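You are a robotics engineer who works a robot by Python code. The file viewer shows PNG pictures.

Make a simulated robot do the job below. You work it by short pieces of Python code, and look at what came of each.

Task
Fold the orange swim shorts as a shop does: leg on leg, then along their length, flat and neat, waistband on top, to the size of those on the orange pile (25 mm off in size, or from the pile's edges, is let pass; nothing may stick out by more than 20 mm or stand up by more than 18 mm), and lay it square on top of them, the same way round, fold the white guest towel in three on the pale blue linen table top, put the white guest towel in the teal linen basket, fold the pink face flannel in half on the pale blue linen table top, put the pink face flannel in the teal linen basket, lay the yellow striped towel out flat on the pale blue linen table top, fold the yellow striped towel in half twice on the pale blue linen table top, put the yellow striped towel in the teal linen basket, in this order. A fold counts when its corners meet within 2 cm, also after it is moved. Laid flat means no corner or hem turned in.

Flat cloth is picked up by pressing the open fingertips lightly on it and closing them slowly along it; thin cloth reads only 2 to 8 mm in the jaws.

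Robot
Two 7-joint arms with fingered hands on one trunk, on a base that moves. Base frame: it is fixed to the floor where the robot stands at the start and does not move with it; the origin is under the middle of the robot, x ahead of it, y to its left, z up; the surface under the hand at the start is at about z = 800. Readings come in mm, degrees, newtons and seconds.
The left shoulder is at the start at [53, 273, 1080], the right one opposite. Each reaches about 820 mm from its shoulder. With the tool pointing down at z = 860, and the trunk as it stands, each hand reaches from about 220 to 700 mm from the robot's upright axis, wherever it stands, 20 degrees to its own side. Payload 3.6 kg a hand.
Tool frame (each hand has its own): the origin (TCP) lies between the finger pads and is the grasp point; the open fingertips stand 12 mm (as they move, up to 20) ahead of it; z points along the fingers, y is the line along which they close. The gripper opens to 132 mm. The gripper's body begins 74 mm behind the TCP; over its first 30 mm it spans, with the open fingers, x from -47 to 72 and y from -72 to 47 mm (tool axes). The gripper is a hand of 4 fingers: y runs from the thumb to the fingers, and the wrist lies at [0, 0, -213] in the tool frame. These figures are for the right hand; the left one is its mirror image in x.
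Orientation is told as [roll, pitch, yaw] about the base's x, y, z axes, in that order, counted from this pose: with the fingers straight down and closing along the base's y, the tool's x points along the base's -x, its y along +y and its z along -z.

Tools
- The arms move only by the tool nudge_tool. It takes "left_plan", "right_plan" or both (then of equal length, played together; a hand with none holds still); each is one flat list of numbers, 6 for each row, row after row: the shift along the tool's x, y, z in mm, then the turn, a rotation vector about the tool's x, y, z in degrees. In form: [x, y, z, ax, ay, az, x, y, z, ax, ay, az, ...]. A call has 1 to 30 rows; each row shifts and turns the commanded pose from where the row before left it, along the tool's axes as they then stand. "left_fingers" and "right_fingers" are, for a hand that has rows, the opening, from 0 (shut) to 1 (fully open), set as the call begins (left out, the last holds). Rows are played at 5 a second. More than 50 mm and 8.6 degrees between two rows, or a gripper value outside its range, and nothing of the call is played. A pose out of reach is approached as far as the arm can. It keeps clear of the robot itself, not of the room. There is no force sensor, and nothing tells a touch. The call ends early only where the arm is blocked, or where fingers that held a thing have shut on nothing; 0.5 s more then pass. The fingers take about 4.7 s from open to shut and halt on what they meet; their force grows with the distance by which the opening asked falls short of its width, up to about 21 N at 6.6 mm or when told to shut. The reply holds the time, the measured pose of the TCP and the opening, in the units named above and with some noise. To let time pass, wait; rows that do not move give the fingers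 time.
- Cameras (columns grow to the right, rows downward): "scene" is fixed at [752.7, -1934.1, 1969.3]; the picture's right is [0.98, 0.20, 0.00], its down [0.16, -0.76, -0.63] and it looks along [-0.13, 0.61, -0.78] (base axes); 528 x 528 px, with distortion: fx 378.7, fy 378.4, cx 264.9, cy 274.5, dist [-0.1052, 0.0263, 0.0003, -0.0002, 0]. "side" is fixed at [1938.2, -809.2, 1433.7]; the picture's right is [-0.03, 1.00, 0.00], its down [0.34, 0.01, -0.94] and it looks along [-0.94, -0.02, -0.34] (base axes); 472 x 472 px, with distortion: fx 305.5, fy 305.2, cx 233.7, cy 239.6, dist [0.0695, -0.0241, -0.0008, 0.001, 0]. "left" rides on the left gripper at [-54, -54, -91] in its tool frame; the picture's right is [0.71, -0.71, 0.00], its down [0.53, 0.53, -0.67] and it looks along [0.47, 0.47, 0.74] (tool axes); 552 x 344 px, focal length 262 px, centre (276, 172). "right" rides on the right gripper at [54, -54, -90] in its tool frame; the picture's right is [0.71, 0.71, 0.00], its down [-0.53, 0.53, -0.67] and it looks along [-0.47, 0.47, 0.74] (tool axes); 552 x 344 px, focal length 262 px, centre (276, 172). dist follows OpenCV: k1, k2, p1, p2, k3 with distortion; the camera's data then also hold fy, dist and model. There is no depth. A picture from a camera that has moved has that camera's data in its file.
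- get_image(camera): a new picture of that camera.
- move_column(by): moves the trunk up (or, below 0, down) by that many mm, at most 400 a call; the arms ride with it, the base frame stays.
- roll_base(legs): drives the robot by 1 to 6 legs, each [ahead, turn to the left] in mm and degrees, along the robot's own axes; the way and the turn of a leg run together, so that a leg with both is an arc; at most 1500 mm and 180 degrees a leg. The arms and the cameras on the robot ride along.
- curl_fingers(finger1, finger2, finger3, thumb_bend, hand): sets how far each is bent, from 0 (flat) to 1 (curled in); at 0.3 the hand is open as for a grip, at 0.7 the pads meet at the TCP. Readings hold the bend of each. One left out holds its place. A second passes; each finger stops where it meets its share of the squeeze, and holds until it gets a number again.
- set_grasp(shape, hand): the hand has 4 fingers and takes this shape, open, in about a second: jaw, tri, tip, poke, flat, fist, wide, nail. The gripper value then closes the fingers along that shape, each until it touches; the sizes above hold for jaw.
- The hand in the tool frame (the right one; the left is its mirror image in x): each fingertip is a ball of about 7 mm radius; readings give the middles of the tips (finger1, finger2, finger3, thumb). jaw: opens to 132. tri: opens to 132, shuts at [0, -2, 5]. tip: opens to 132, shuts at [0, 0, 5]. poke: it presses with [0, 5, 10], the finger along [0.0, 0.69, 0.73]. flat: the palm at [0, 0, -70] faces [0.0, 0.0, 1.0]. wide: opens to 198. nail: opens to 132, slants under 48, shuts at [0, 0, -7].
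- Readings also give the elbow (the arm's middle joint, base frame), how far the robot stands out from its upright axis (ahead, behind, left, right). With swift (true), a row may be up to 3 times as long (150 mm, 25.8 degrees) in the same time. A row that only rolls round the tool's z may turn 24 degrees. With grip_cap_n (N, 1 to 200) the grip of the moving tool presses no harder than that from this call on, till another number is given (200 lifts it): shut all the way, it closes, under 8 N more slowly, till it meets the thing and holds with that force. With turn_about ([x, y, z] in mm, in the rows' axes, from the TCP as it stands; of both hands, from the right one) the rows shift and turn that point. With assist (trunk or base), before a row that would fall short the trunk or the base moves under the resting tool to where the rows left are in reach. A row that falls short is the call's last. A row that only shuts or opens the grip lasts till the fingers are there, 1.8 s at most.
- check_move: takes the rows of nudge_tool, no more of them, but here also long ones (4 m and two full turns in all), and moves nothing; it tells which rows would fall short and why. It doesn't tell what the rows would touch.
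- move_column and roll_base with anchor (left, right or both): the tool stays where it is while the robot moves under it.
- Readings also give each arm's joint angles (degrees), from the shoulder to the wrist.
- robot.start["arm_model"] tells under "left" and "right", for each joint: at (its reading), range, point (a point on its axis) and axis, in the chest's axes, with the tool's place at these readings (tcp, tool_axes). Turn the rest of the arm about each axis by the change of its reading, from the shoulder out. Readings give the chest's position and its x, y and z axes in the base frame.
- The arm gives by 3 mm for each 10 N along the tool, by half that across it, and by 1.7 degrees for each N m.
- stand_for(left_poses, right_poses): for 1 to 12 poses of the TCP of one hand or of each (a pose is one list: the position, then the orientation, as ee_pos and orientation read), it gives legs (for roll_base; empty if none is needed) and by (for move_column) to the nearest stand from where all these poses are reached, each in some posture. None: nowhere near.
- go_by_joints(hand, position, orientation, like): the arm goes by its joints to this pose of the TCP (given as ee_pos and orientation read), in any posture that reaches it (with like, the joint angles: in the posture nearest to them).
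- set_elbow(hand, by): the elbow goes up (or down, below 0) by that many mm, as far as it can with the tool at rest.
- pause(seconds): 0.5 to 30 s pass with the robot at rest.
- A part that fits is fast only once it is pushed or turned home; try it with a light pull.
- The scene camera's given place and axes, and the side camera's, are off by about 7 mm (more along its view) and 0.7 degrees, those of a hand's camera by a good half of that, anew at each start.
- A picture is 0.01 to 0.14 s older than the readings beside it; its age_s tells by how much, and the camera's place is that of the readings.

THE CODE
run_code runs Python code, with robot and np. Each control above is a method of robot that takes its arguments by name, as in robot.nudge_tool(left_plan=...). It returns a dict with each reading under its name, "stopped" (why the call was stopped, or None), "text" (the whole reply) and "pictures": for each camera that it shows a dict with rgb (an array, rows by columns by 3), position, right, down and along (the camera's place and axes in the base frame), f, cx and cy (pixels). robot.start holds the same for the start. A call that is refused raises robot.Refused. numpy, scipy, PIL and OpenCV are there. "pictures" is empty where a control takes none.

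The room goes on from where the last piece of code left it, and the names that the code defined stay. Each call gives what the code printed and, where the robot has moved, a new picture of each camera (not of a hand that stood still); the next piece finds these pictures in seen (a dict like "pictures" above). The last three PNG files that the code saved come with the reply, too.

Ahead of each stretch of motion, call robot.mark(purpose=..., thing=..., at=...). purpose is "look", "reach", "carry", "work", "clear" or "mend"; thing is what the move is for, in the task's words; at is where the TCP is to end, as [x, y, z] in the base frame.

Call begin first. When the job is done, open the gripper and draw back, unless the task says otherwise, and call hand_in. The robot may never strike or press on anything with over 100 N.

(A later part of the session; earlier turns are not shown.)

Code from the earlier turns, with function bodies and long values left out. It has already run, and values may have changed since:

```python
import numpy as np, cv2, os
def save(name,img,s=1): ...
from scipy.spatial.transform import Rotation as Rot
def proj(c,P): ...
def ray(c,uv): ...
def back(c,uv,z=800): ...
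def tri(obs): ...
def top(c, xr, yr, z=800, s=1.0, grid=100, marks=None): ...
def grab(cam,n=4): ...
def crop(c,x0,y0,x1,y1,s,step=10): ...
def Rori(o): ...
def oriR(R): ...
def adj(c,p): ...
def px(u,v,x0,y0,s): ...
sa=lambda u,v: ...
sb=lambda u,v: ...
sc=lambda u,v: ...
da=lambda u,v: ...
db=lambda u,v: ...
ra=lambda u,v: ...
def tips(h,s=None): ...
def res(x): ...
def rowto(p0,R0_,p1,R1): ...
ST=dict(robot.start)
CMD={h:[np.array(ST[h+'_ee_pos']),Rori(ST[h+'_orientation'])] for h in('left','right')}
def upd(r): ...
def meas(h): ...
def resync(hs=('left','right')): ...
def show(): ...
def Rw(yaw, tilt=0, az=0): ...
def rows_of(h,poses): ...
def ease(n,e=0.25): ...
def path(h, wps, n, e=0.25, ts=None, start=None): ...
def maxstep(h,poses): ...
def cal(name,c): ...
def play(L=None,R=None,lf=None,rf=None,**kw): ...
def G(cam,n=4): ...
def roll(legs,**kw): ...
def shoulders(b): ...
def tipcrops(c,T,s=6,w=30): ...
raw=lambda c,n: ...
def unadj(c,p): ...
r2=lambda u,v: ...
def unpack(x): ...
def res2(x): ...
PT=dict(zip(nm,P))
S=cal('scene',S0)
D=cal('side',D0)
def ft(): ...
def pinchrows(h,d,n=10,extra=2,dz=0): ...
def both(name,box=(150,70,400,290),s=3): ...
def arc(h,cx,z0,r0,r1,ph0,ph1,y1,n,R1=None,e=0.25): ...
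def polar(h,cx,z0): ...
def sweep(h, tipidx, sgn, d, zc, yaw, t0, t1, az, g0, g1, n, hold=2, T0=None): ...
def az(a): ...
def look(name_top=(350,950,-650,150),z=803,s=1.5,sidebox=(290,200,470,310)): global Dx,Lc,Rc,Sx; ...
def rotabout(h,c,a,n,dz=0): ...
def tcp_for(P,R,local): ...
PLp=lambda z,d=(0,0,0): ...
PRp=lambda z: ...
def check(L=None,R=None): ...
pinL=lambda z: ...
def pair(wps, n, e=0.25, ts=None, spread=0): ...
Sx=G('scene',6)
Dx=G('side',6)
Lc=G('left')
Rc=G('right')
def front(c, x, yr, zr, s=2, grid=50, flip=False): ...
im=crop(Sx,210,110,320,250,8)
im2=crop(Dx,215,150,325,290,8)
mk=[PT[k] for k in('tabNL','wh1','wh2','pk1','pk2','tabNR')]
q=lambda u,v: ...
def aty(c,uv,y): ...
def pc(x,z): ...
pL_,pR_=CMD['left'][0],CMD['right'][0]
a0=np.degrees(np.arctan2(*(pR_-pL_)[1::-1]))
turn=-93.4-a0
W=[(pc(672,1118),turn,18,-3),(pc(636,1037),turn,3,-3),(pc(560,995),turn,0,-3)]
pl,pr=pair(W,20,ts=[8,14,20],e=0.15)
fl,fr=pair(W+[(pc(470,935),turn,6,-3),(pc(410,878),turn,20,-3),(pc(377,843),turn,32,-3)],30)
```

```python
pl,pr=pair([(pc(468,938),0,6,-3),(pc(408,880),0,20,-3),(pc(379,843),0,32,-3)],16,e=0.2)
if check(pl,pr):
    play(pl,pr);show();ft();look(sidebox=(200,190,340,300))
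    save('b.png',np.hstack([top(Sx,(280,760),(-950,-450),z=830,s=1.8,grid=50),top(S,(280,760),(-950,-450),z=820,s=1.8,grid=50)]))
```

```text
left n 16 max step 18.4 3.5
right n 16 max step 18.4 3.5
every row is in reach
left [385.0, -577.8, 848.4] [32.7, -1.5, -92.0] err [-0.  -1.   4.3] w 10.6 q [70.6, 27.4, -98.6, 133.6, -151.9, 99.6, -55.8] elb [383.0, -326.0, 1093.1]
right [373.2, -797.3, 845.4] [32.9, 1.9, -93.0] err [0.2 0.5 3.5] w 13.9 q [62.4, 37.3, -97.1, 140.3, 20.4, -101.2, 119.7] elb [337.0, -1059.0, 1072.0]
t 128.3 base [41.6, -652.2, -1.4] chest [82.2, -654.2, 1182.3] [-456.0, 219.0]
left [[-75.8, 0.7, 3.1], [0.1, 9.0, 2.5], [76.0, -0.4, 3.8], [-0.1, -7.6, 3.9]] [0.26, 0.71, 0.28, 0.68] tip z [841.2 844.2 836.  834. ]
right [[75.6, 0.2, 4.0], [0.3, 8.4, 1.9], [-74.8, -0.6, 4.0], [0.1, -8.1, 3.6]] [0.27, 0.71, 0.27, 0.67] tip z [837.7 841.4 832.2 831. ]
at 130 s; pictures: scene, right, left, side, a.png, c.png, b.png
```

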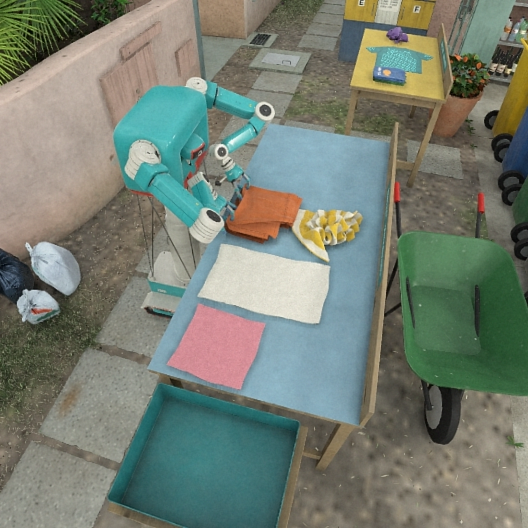

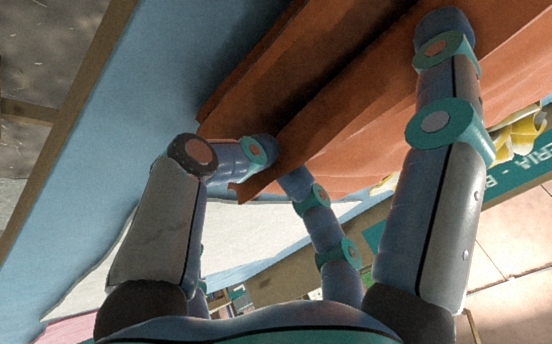

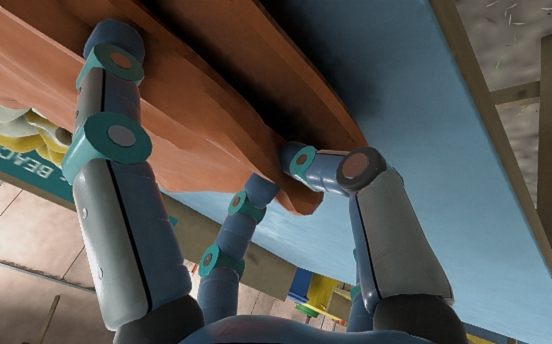

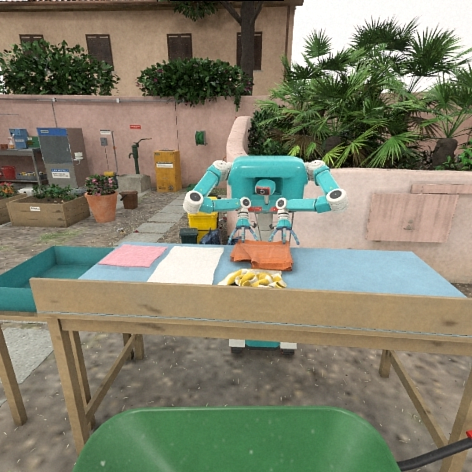

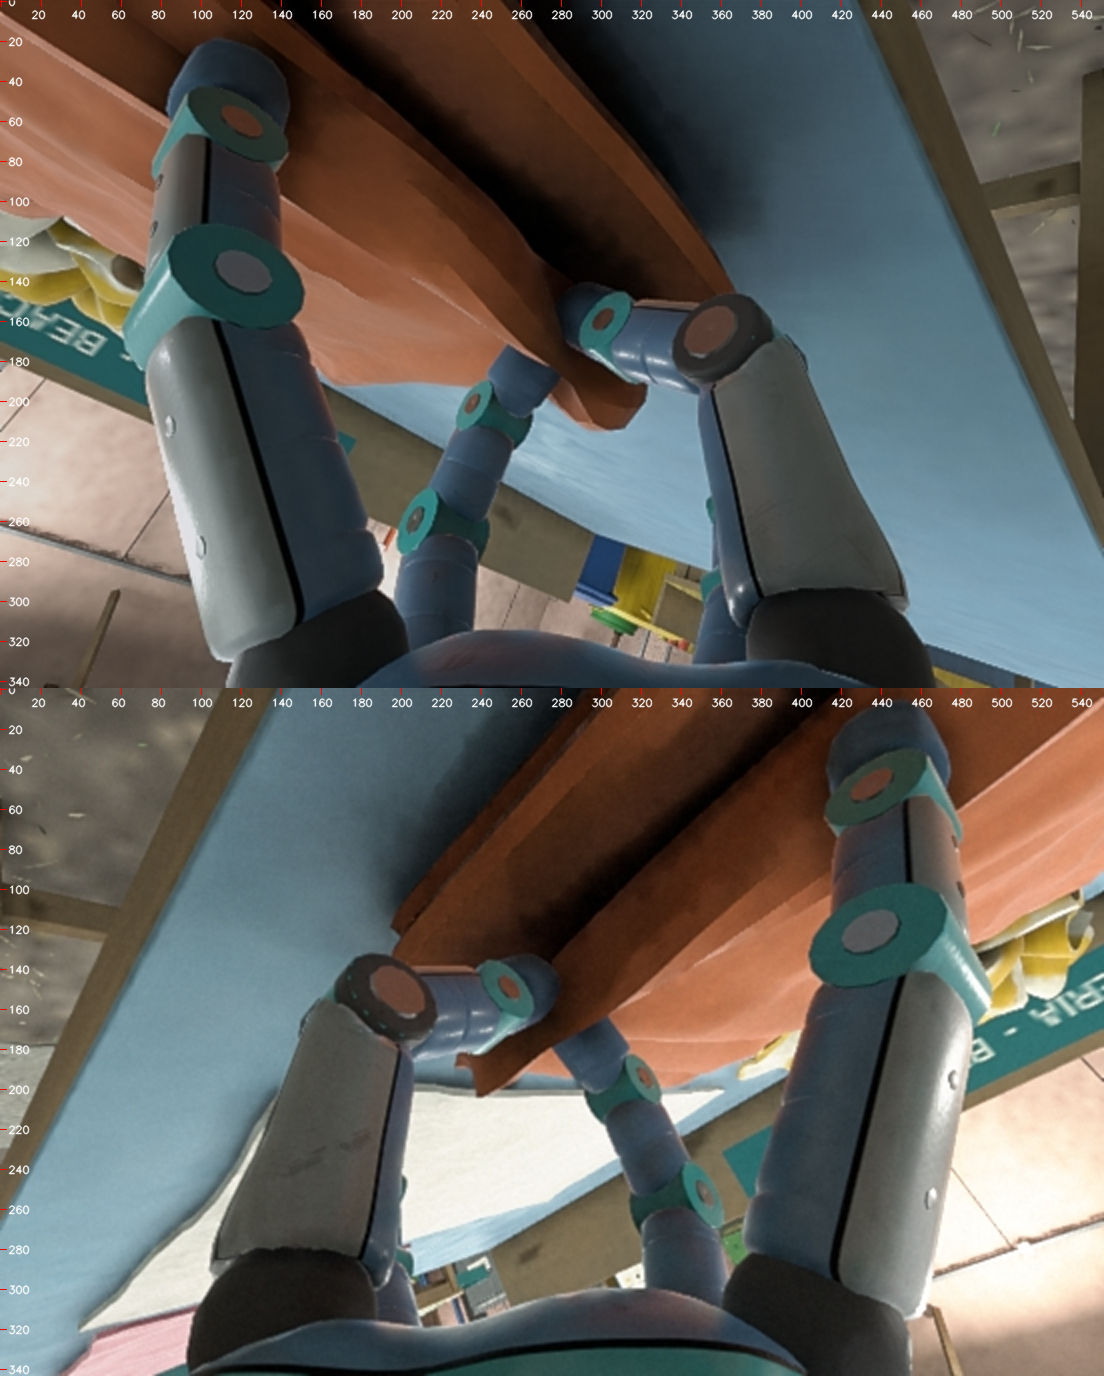

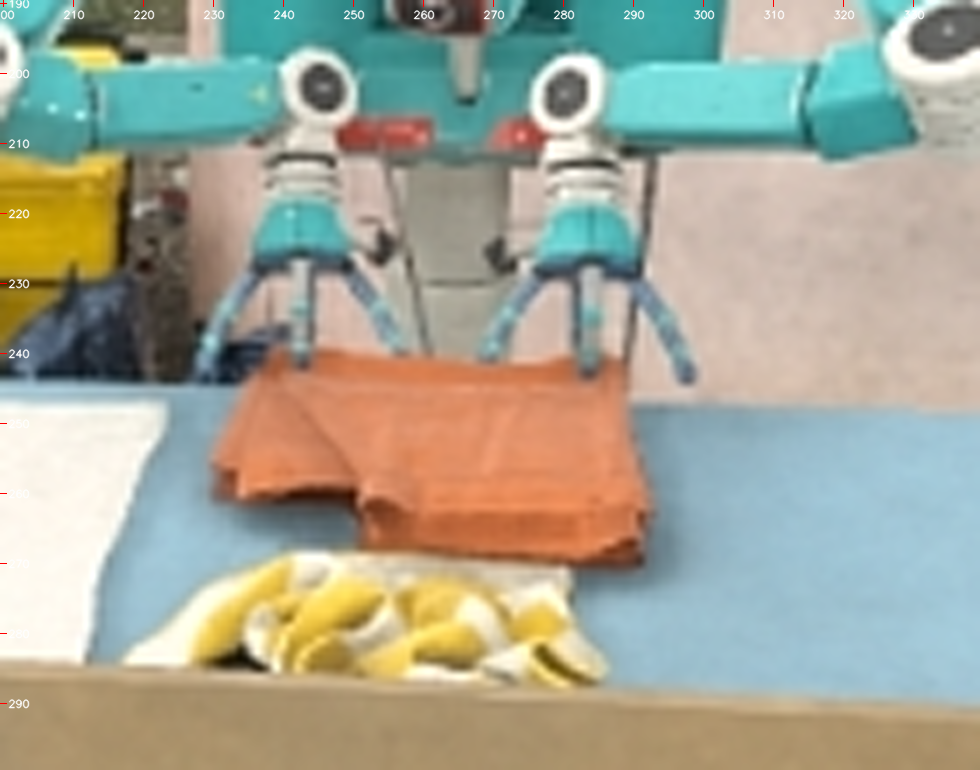

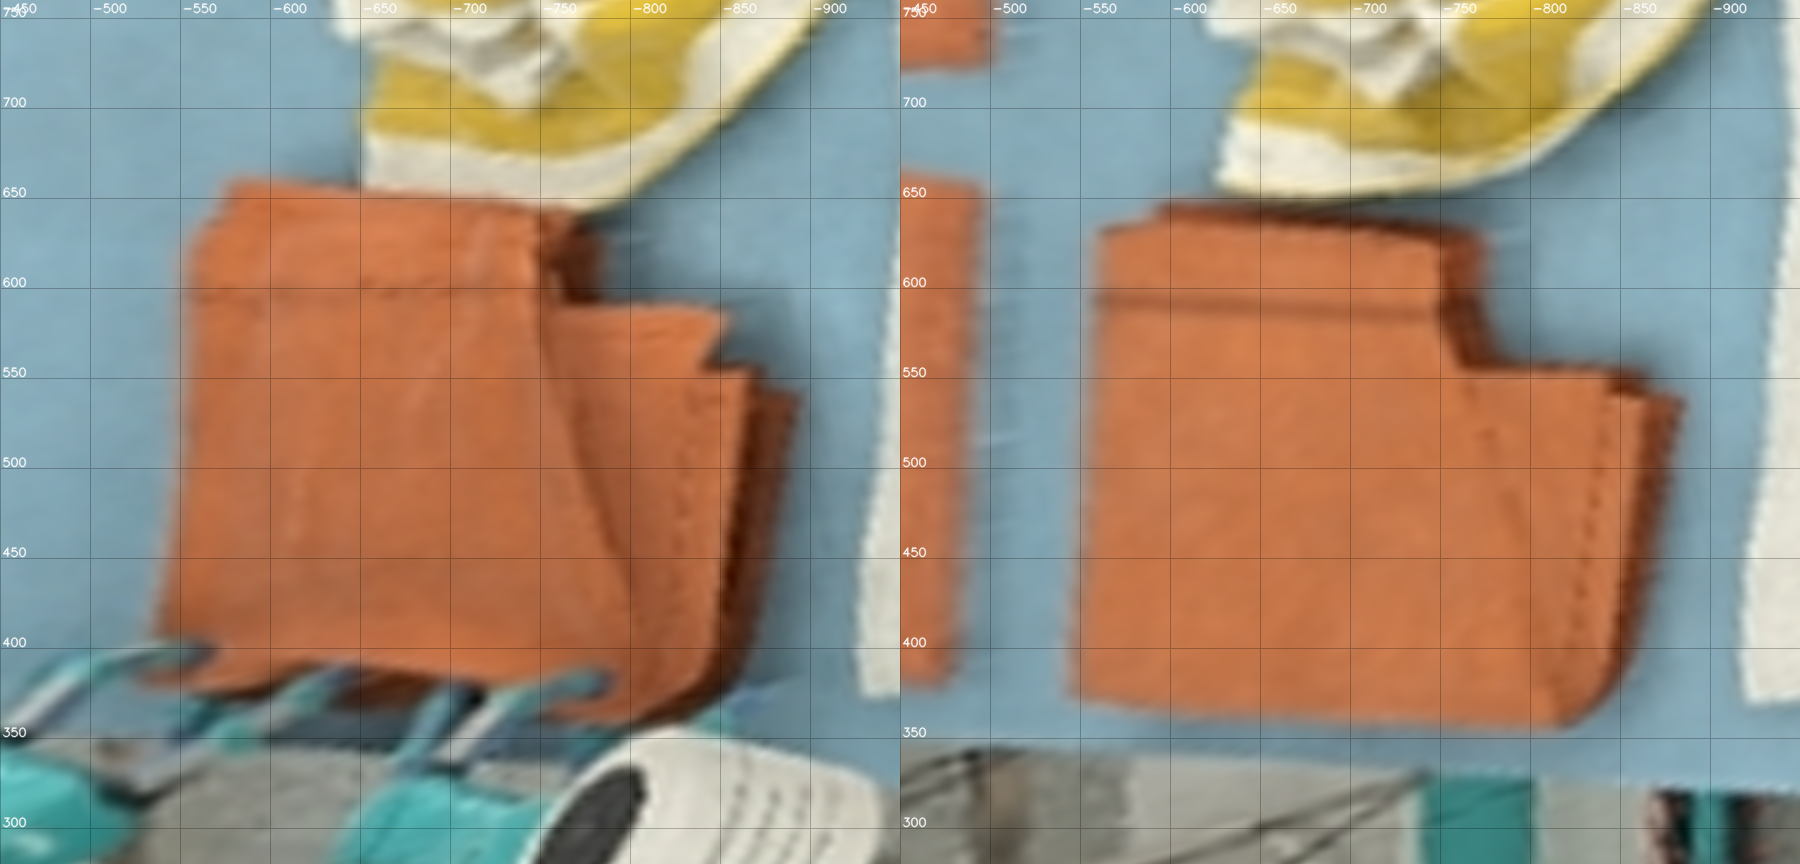

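```python
def lean(R,t,a):return Rot.from_rotvec(np.array([np.sin(np.radians(a)),-np.cos(np.radians(a)),0])*np.radians(t)).as_matrix()@R
qL,QL=CMD['left'];qR,QR=CMD['right']
pl=path('left',[(qL+[-8,0,-4],lean(QL,-4,-3))],4);pr=path('right',[(qR+[-12,1,-2],lean(QR,-5,-3))],4)
qL,QL=pl[-1];qR,QR=pr[-1]
pl2=path('left',[(qL+[0,0,1],QL),(qL+[-4,0,3],lean(QL,-4,-3)),(qL+[-28,1,6],lean(QL,-14,-3)),(qL+[-25,10,80],lean(QL,-26,-3))],16,ts=[3,7,11,16],e=0,start=pl[-1])
pr2=path('right',[(qR+[0,0,1],QR),(qR+[-4,0,3],lean(QR,-4,-3)),(qR+[-28,1,6],lean(QR,-14,-3)),(qR+[-25,-8,80],lean(QR,-26,-3))],16,ts=[3,7,11,16],e=0,start=pr[-1])
if check(pl+pl2,pr+pr2):
    play(pl,pr);show()
    robot.mark(purpose='clear',thing='orange swim shorts',at=list(pr2[-1][0]))
    play(pl2,pr2,lf=34/132,rf=34/132);show();look(sidebox=(200,190,340,300))
    save('b.png',np.hstack([top(Sx,(280,760),(-950,-450),z=828,s=1.8,grid=50),top(S,(280,760),(-950,-450),z=820,s=1.8,grid=50)]))
```

```text
left n 20 max step 22.1 2.5
right n 20 max step 22.2 2.5
every row is in reach
left [377.9, -578.1, 844.2] [28.8, -1.4, -91.8] err [ 0.9 -1.3  4.1] w 10.7 q [70.4, 27.9, -97.1, 133.3, -148.0, 97.5, -56.6] elb [381.9, -323.0, 1093.1]
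right [361.4, -796.0, 843.3] [28.0, 1.7, -93.4] err [0.4 0.8 3.4] w 13.9 q [63.2, 37.6, -95.7, 140.7, 26.5, -99.2, 120.1] elb [339.1, -1059.0, 1077.0]
t 133.0 base [41.6, -652.2, -1.4] chest [82.4, -654.3, 1181.8] [-456.0, 219.0]
left [348.6, -565.9, 920.6] [2.4, -0.3, -91.7] err [-3.4  0.9  0.5] w 35.4 q [77.8, 37.7, -78.4, 134.2, -104.7, 88.9, -68.6] elb [389.2, -288.1, 1158.1]
right [332.9, -804.6, 920.0] [1.6, 1.2, -94.0] err [-3.1  0.2  0.1] w 34.5 q [73.2, 48.2, -76.9, 141.7, 74.2, -87.8, 110.6] elb [345.1, -1092.0, 1155.9]
t 138.1 base [41.6, -652.2, -1.4] chest [82.2, -654.6, 1181.6] [-456.0, 219.0]
at 138 s; pictures: scene, right, left, side, a.png, c.png, b.png
```

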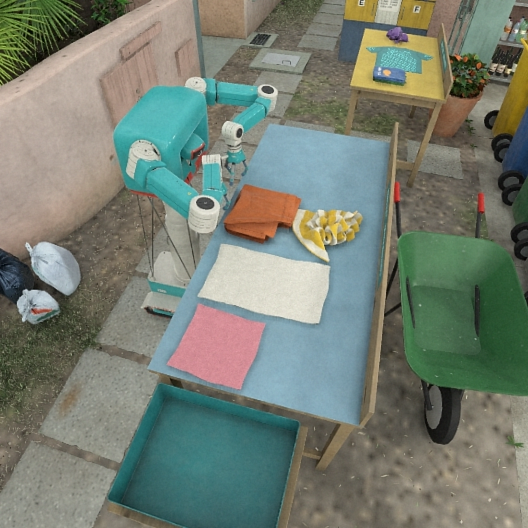

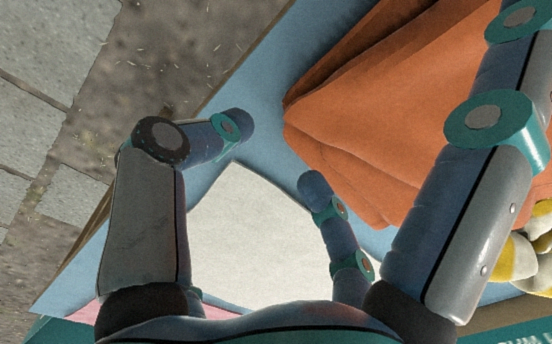

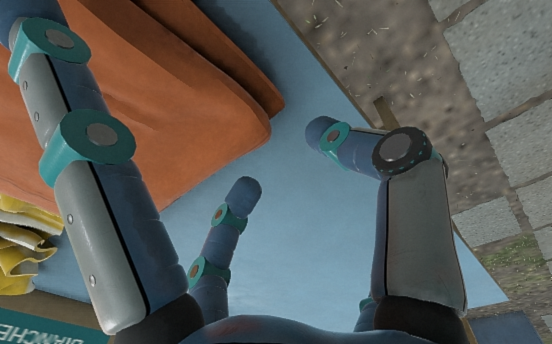

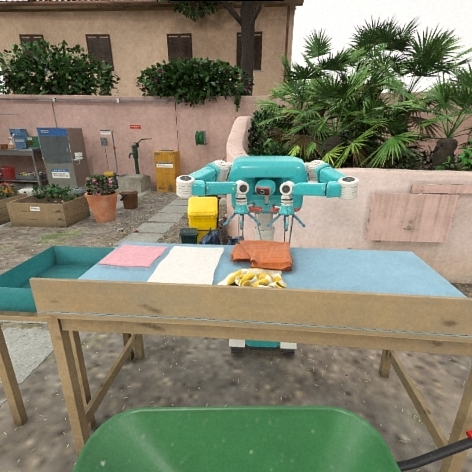

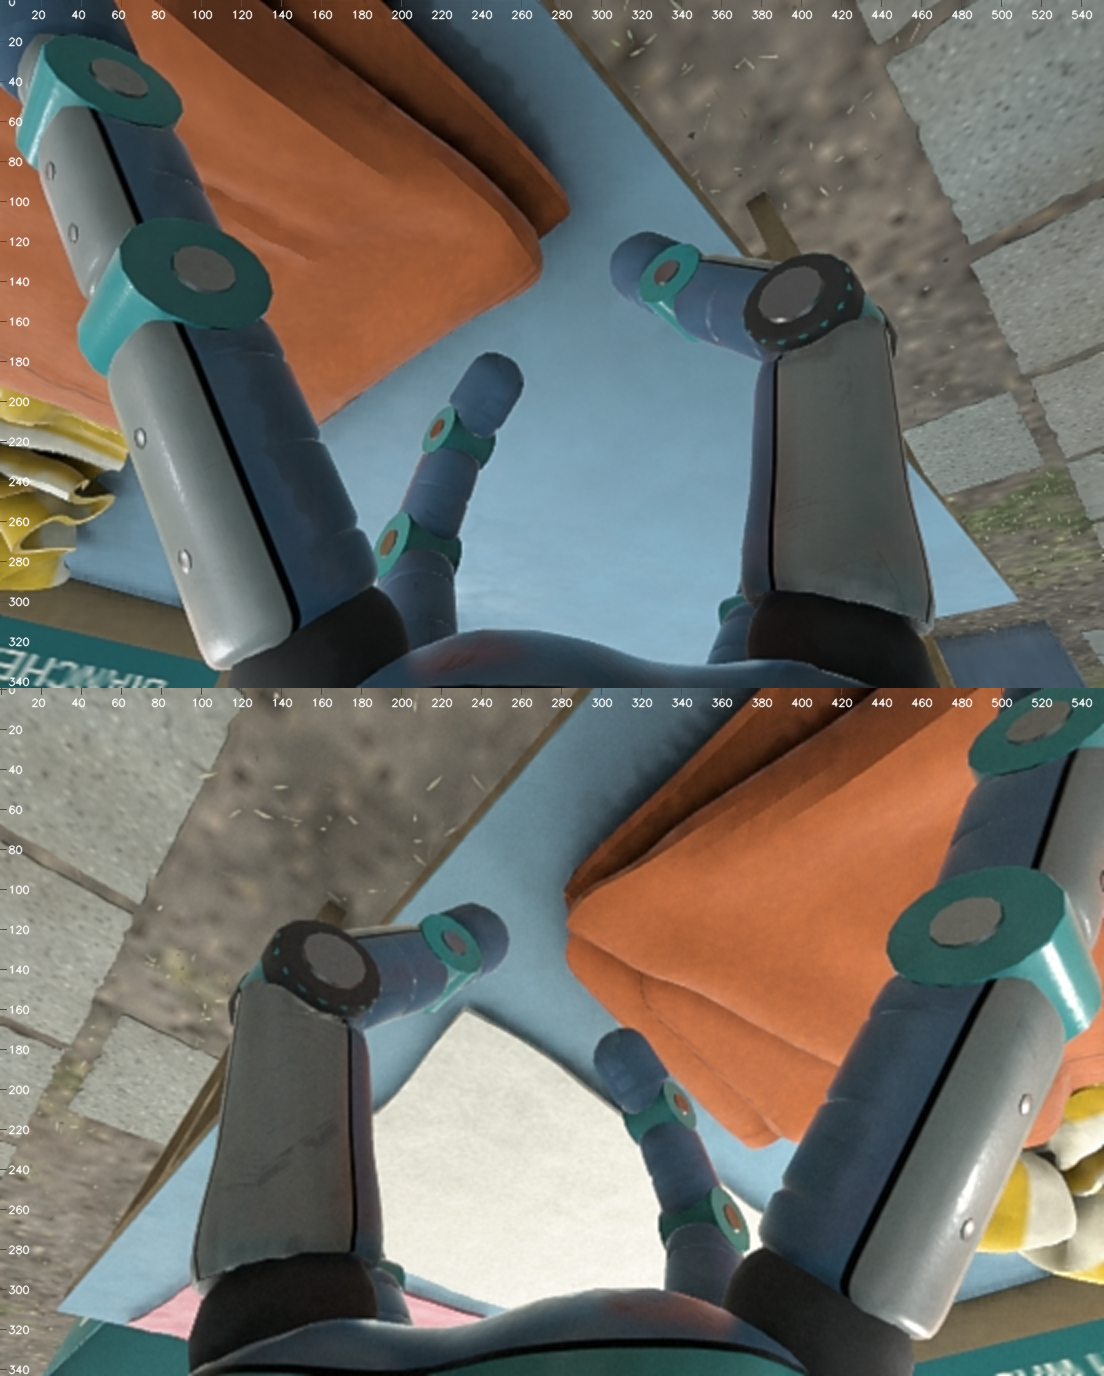

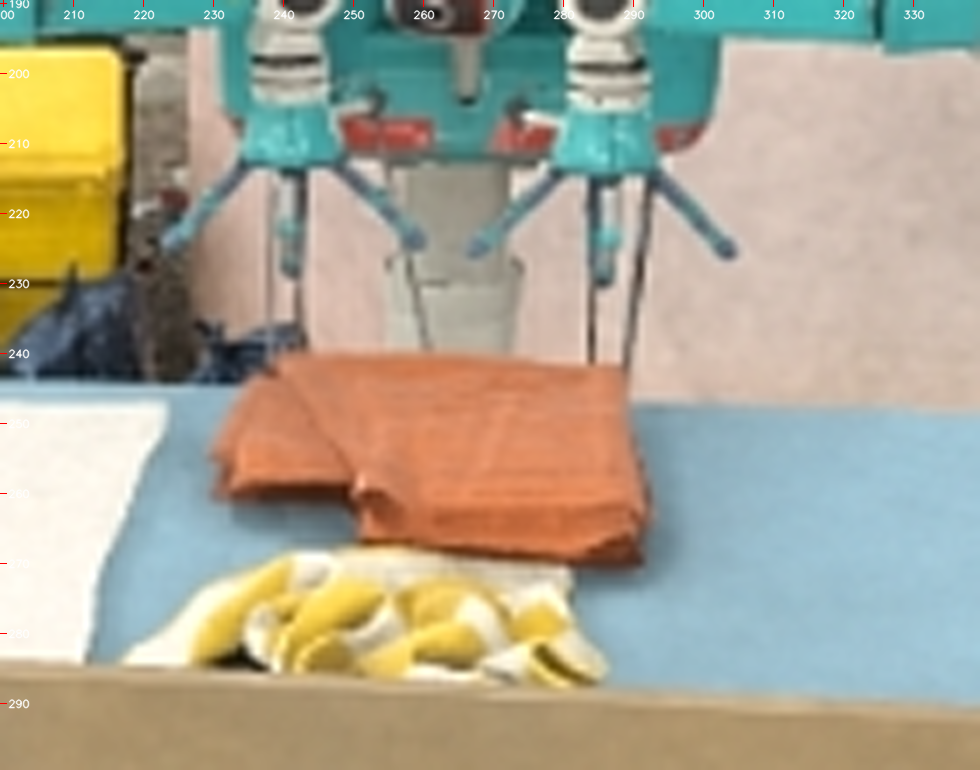

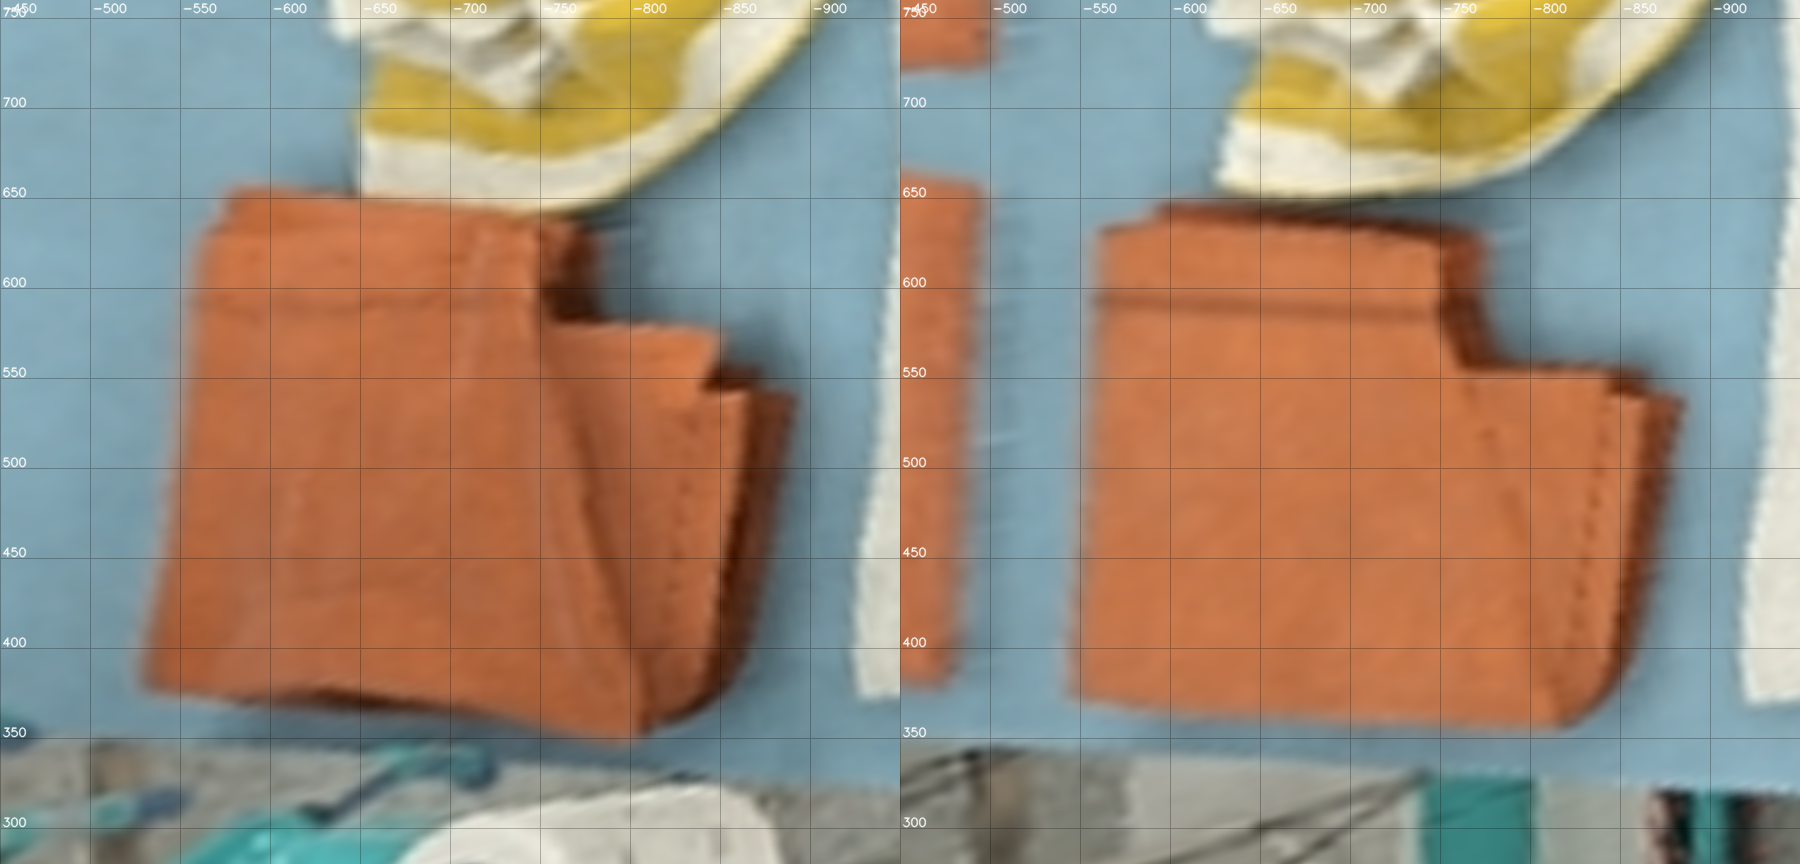

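```python
Sx=G('scene',10);Dx=G('side',10)
save('a.png',np.vstack([crop(Dx,222,232,302,278,14,5),crop(D,222,232,302,278,14,5)]))
save('b.png',np.vstack([crop(Sx,218,178,308,248,11,5),crop(S,218,178,308,248,11,5)]))
save('c.png',np.hstack([top(Lc,(320,720),(-750,-480),z=828,s=2.2,grid=50),top(Rc,(320,720),(-930,-660),z=828,s=2.2,grid=50)]))
def atx(c,uv,x):
    d=ray(c,uv)[0];return c['position']+d*(x-c['position'][0])/d[0]
for uv in((242,240),(255,239.7),(270,240.3),(287,241.7)):print(atx(Dx,uv,385))
print('pile',atx(D,(242,244.3),365),atx(D,(287,245),378))
```

```text
[ 385.  -800.2  851.8]
[ 385.  -729.9  854.4]
[ 385.  -648.9  851.8]
[ 385.  -557.2  844.8]
pile [ 365.  -799.8  819. ] [ 378.  -554.9  822.9]
at 138 s; pictures: a.png, b.png, c.png
```

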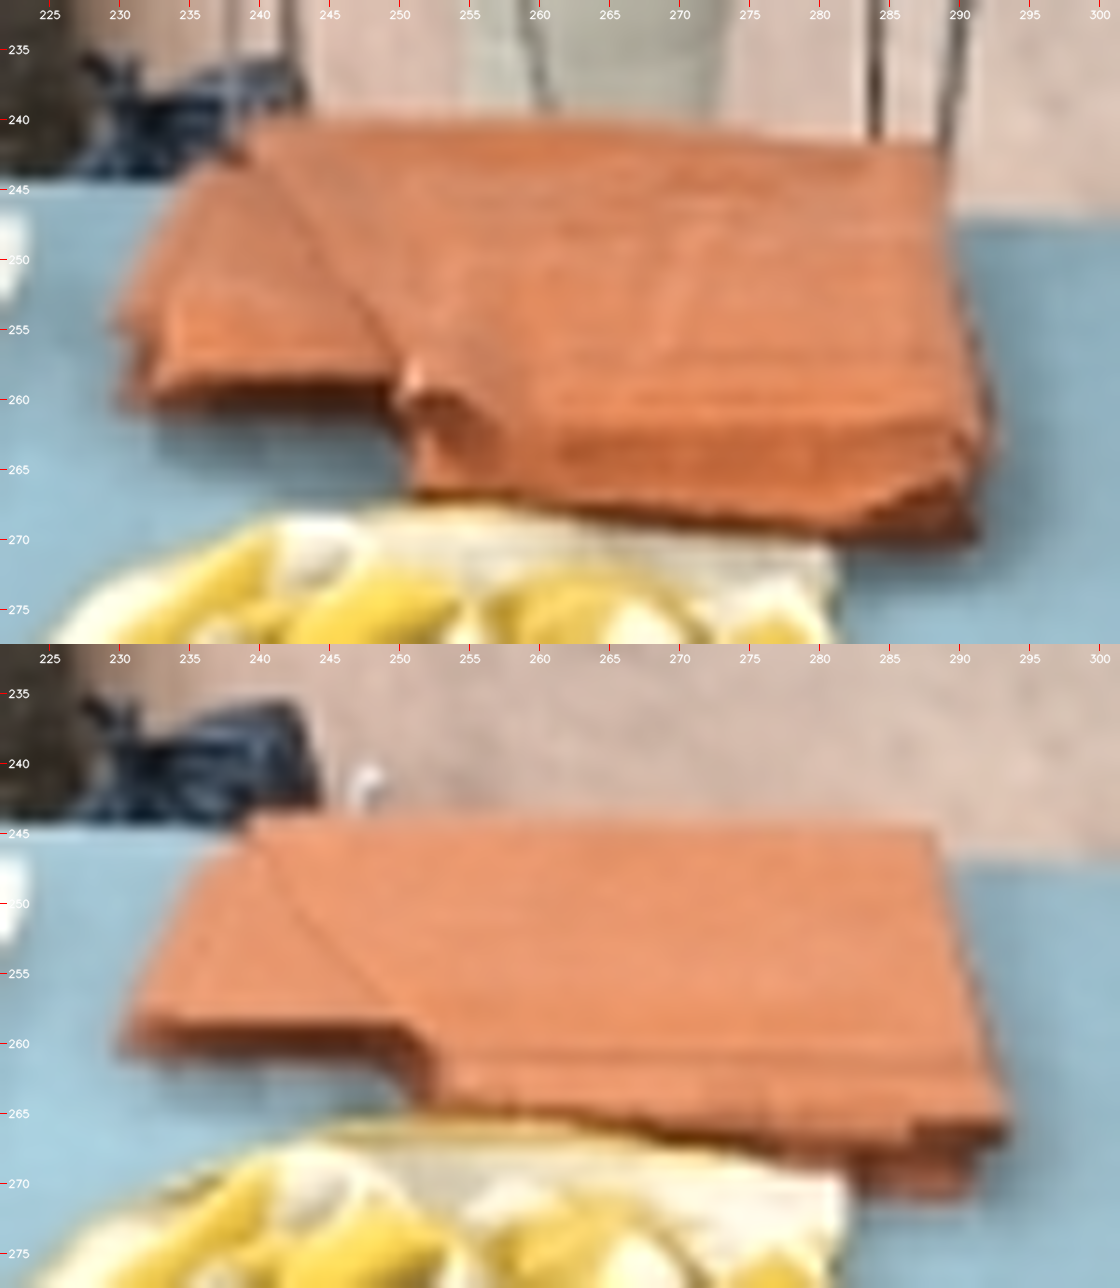

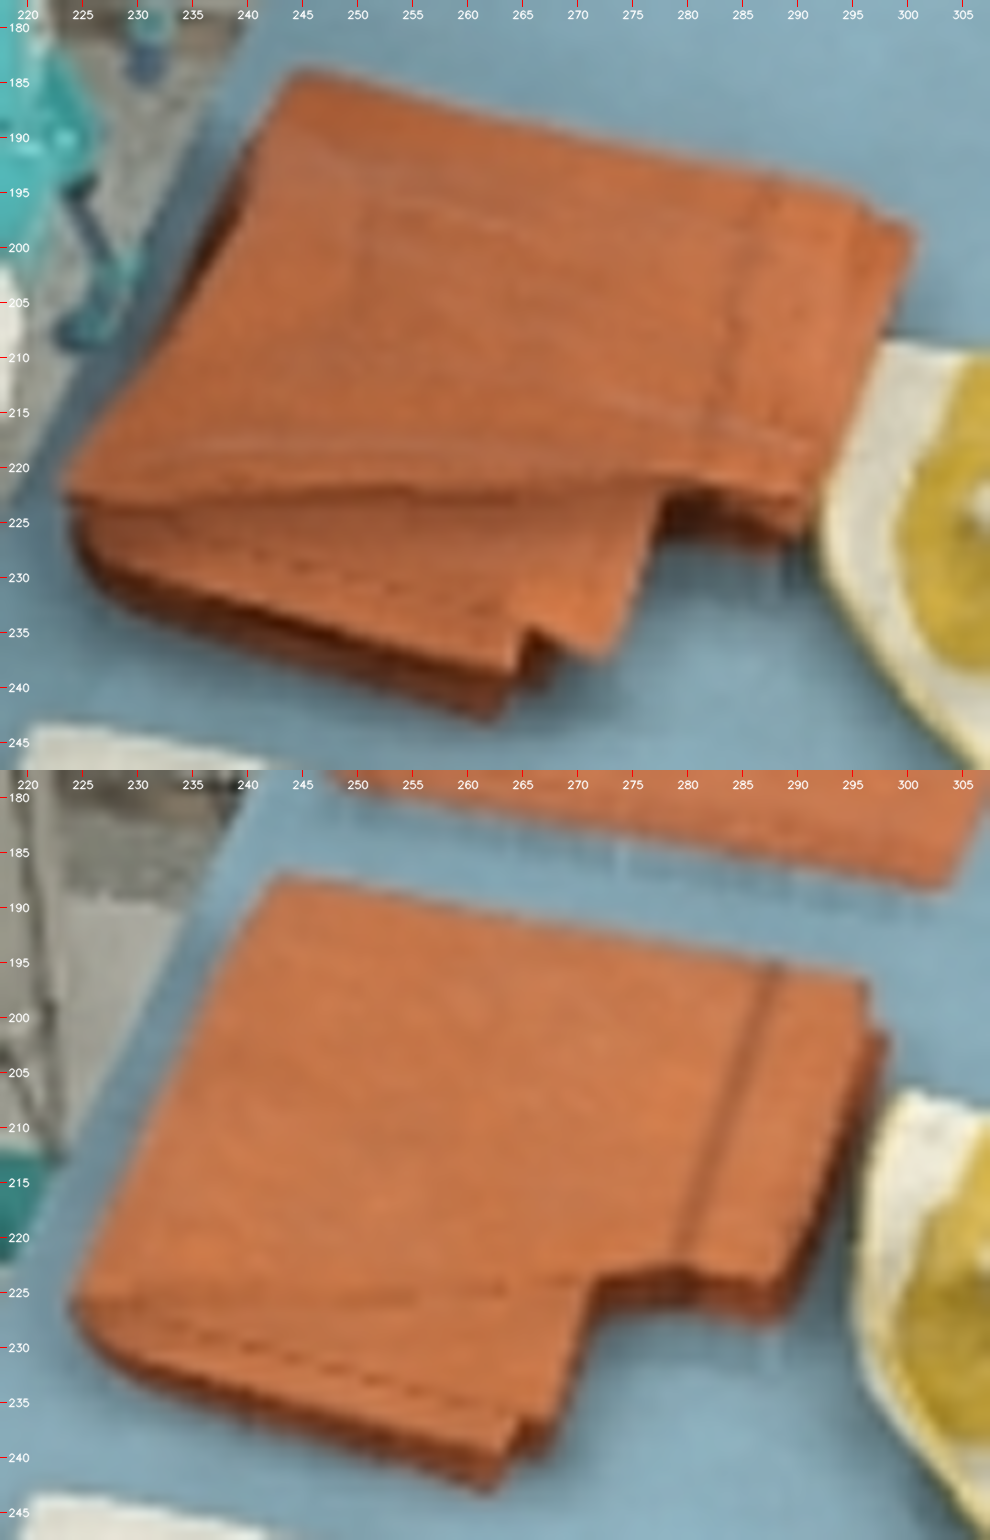

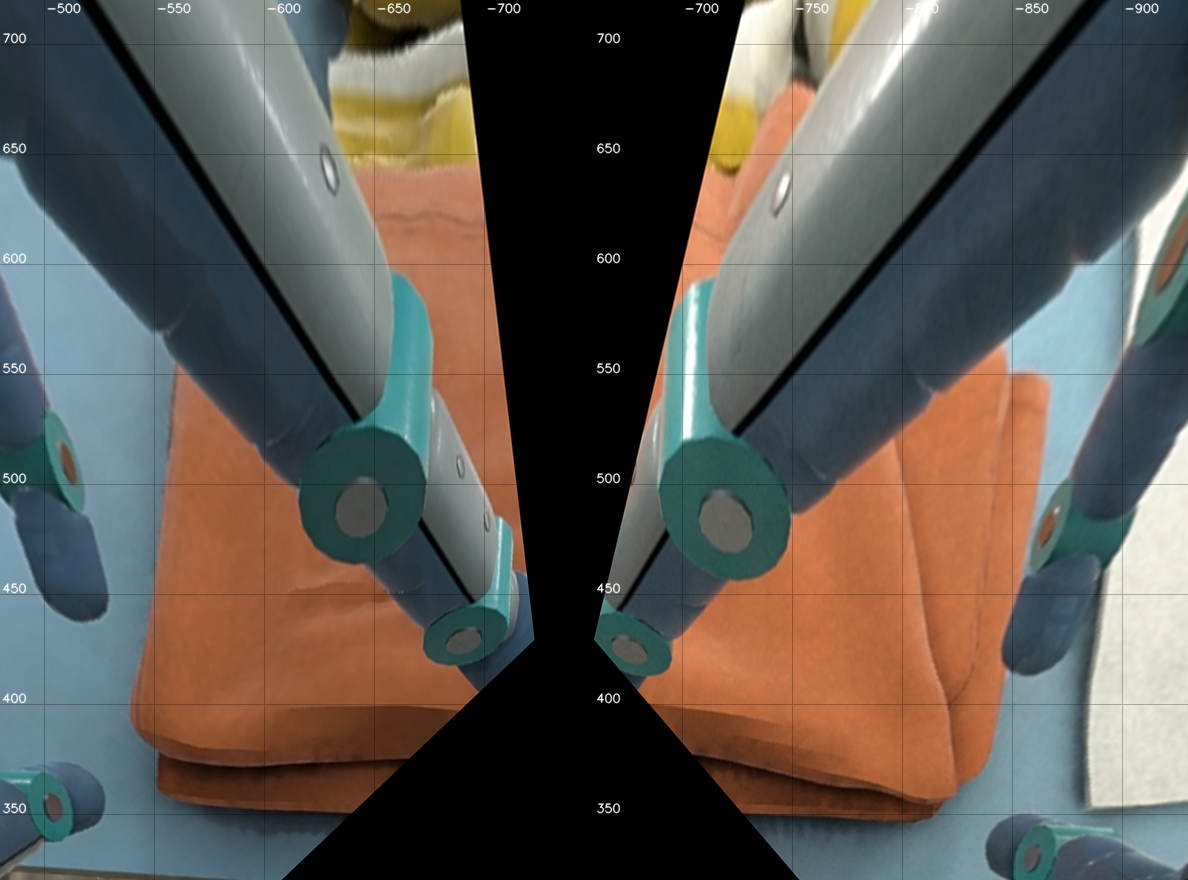

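```python
robot.mark(purpose='work',thing='orange swim shorts',at=[381,-793,839])
RP=Rw(-93.5)
pl=path('left',[([394,-594,885],RP),([394,-594,856],RP)],10,ts=[6,10]);pr=path('right',[([381,-793,885],RP),([381,-793,856],RP)],10,ts=[6,10])
pl2=path('left',[([394,-594,838],RP)],3,start=pl[-1]);pr2=path('right',[([381,-793,838],RP)],3,start=pr[-1])
if check(pl+pl2,pr+pr2):
    play(pl+pl2+pl2[-1:]*3,pr+pr2+pr2[-1:]*3,lf=0.03,rf=0.03);show();ft()
    Dx=G('side',6);save('a.png',crop(Dx,215,222,310,278,12,5))
```

```text
left n 13 max step 14.3 0.6
right n 13 max step 13.5 0.3
every row is in reach
left [391.5, -591.8, 839.3] [0.6, -0.1, -93.3] err [-2.5  2.2  1.3] w 3.2 q [72.0, 31.8, -84.7, 116.5, -111.9, 81.8, -81.4] elb [386.0, -306.9, 1112.9]
right [378.1, -793.9, 839.5] [0.4, 0.5, -93.7] err [-2.9 -0.9  1.5] w 3.4 q [66.5, 43.3, -82.7, 125.4, 65.5, -82.0, 99.0] elb [341.0, -1079.9, 1111.1]
t 141.7 base [41.6, -652.2, -1.4] chest [81.9, -654.6, 1181.6] [-456.0, 219.0]
left [[-92.7, 0.4, -7.2], [0.1, 7.9, 4.8], [95.1, 0.6, -7.7], [0.4, -8.3, 4.9]] [0.08, 0.69, 0.06, 0.69] tip z [839.7 827.6 839.8 827.3]
right [[95.0, -0.1, -8.1], [-0.5, 8.0, 5.3], [-94.0, 0.6, -7.6], [-0.2, -8.7, 4.4]] [0.07, 0.69, 0.07, 0.69] tip z [841.4 827.3 839.3 828. ]
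at 142 s; pictures: scene, right, left, side, a.png
```

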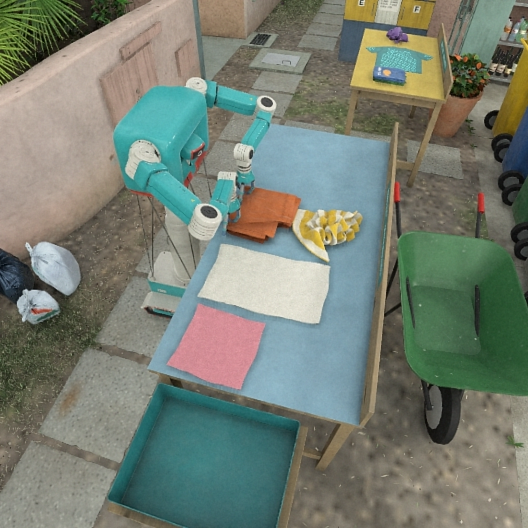

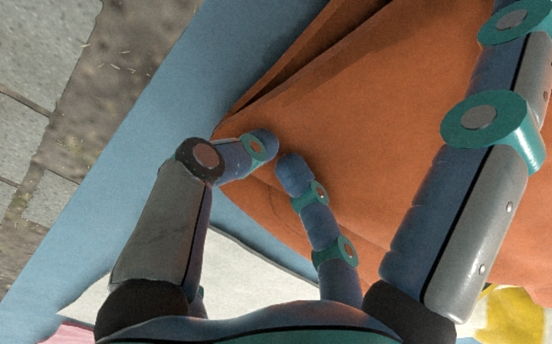

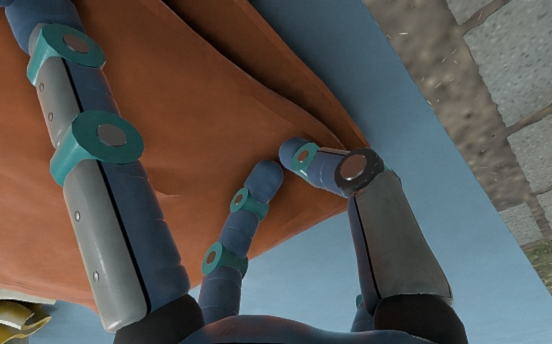

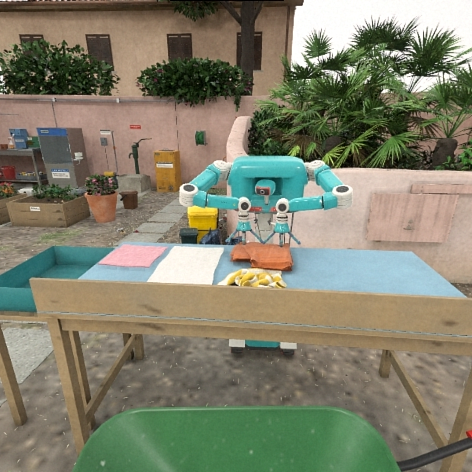

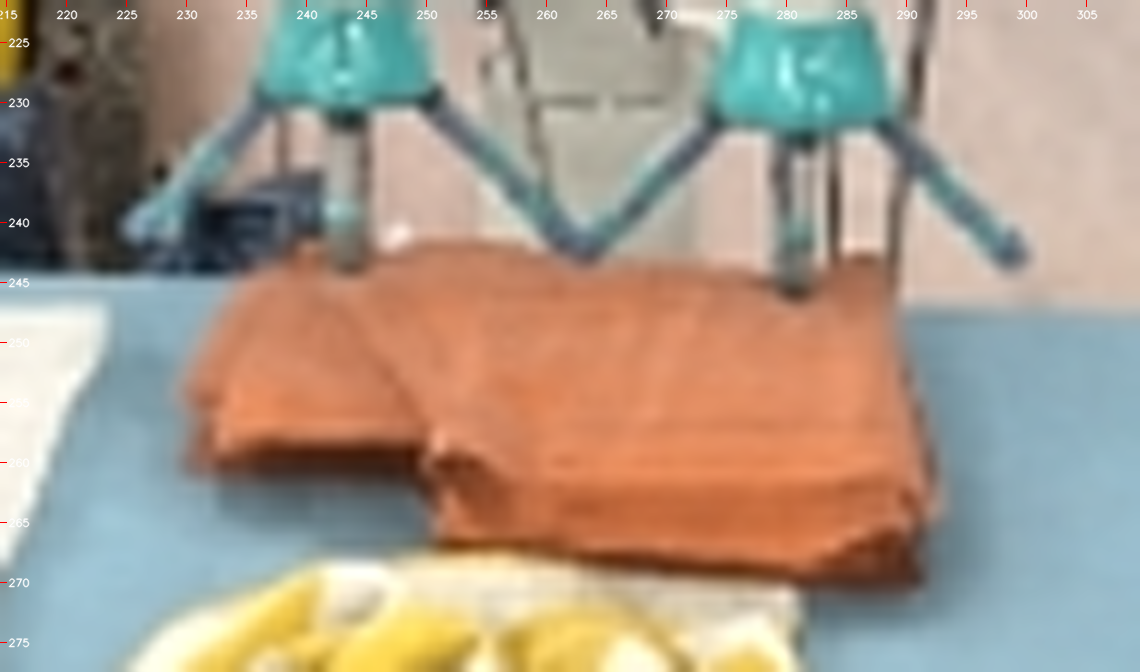

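```python
pl=path('left',[([394,-590,875],RP),([440,-530,930],RP)],12);pr=path('right',[([381,-797,878],RP),([500,-790,915],RP),([612,-748,900],RP)],12)
if check(pl,pr):
    play(pl,pr);show()
    Dx=G('side',8);Rc=G('right');Lc=G('left');save('a.png',crop(Dx,215,222,310,278,12,5));save('b.png',np.vstack([crop(Lc,0,0,552,344,2,20),crop(Rc,0,0,552,344,2,20)]))
    save('c.png',top(Rc,(520,700),(-880,-640),z=838,s=4,grid=20))
```

```text
left n 12 max step 15.6 0.0
right n 12 max step 35.1 0.0
every row is in reach
left [436.6, -529.1, 931.5] [0.3, -0.1, -93.5] err [-3.4  0.9  1.5] w 4.6 q [78.0, 47.6, -75.4, 121.4, -97.5, 85.2, -92.7] elb [373.0, -241.0, 1180.1]
right [608.4, -747.7, 902.8] [0.0, 0.1, -93.8] err [-3.6  0.3  2.8] w 6.0 q [81.4, 25.4, -73.9, 67.1, 83.2, -84.1, 59.5] elb [387.0, -967.1, 1158.1]
t 145.4 base [41.6, -652.2, -1.4] chest [82.2, -654.5, 1182.2] [-456.0, 219.0]
at 145 s; pictures: scene, right, left, side, a.png, b.png, c.png
```

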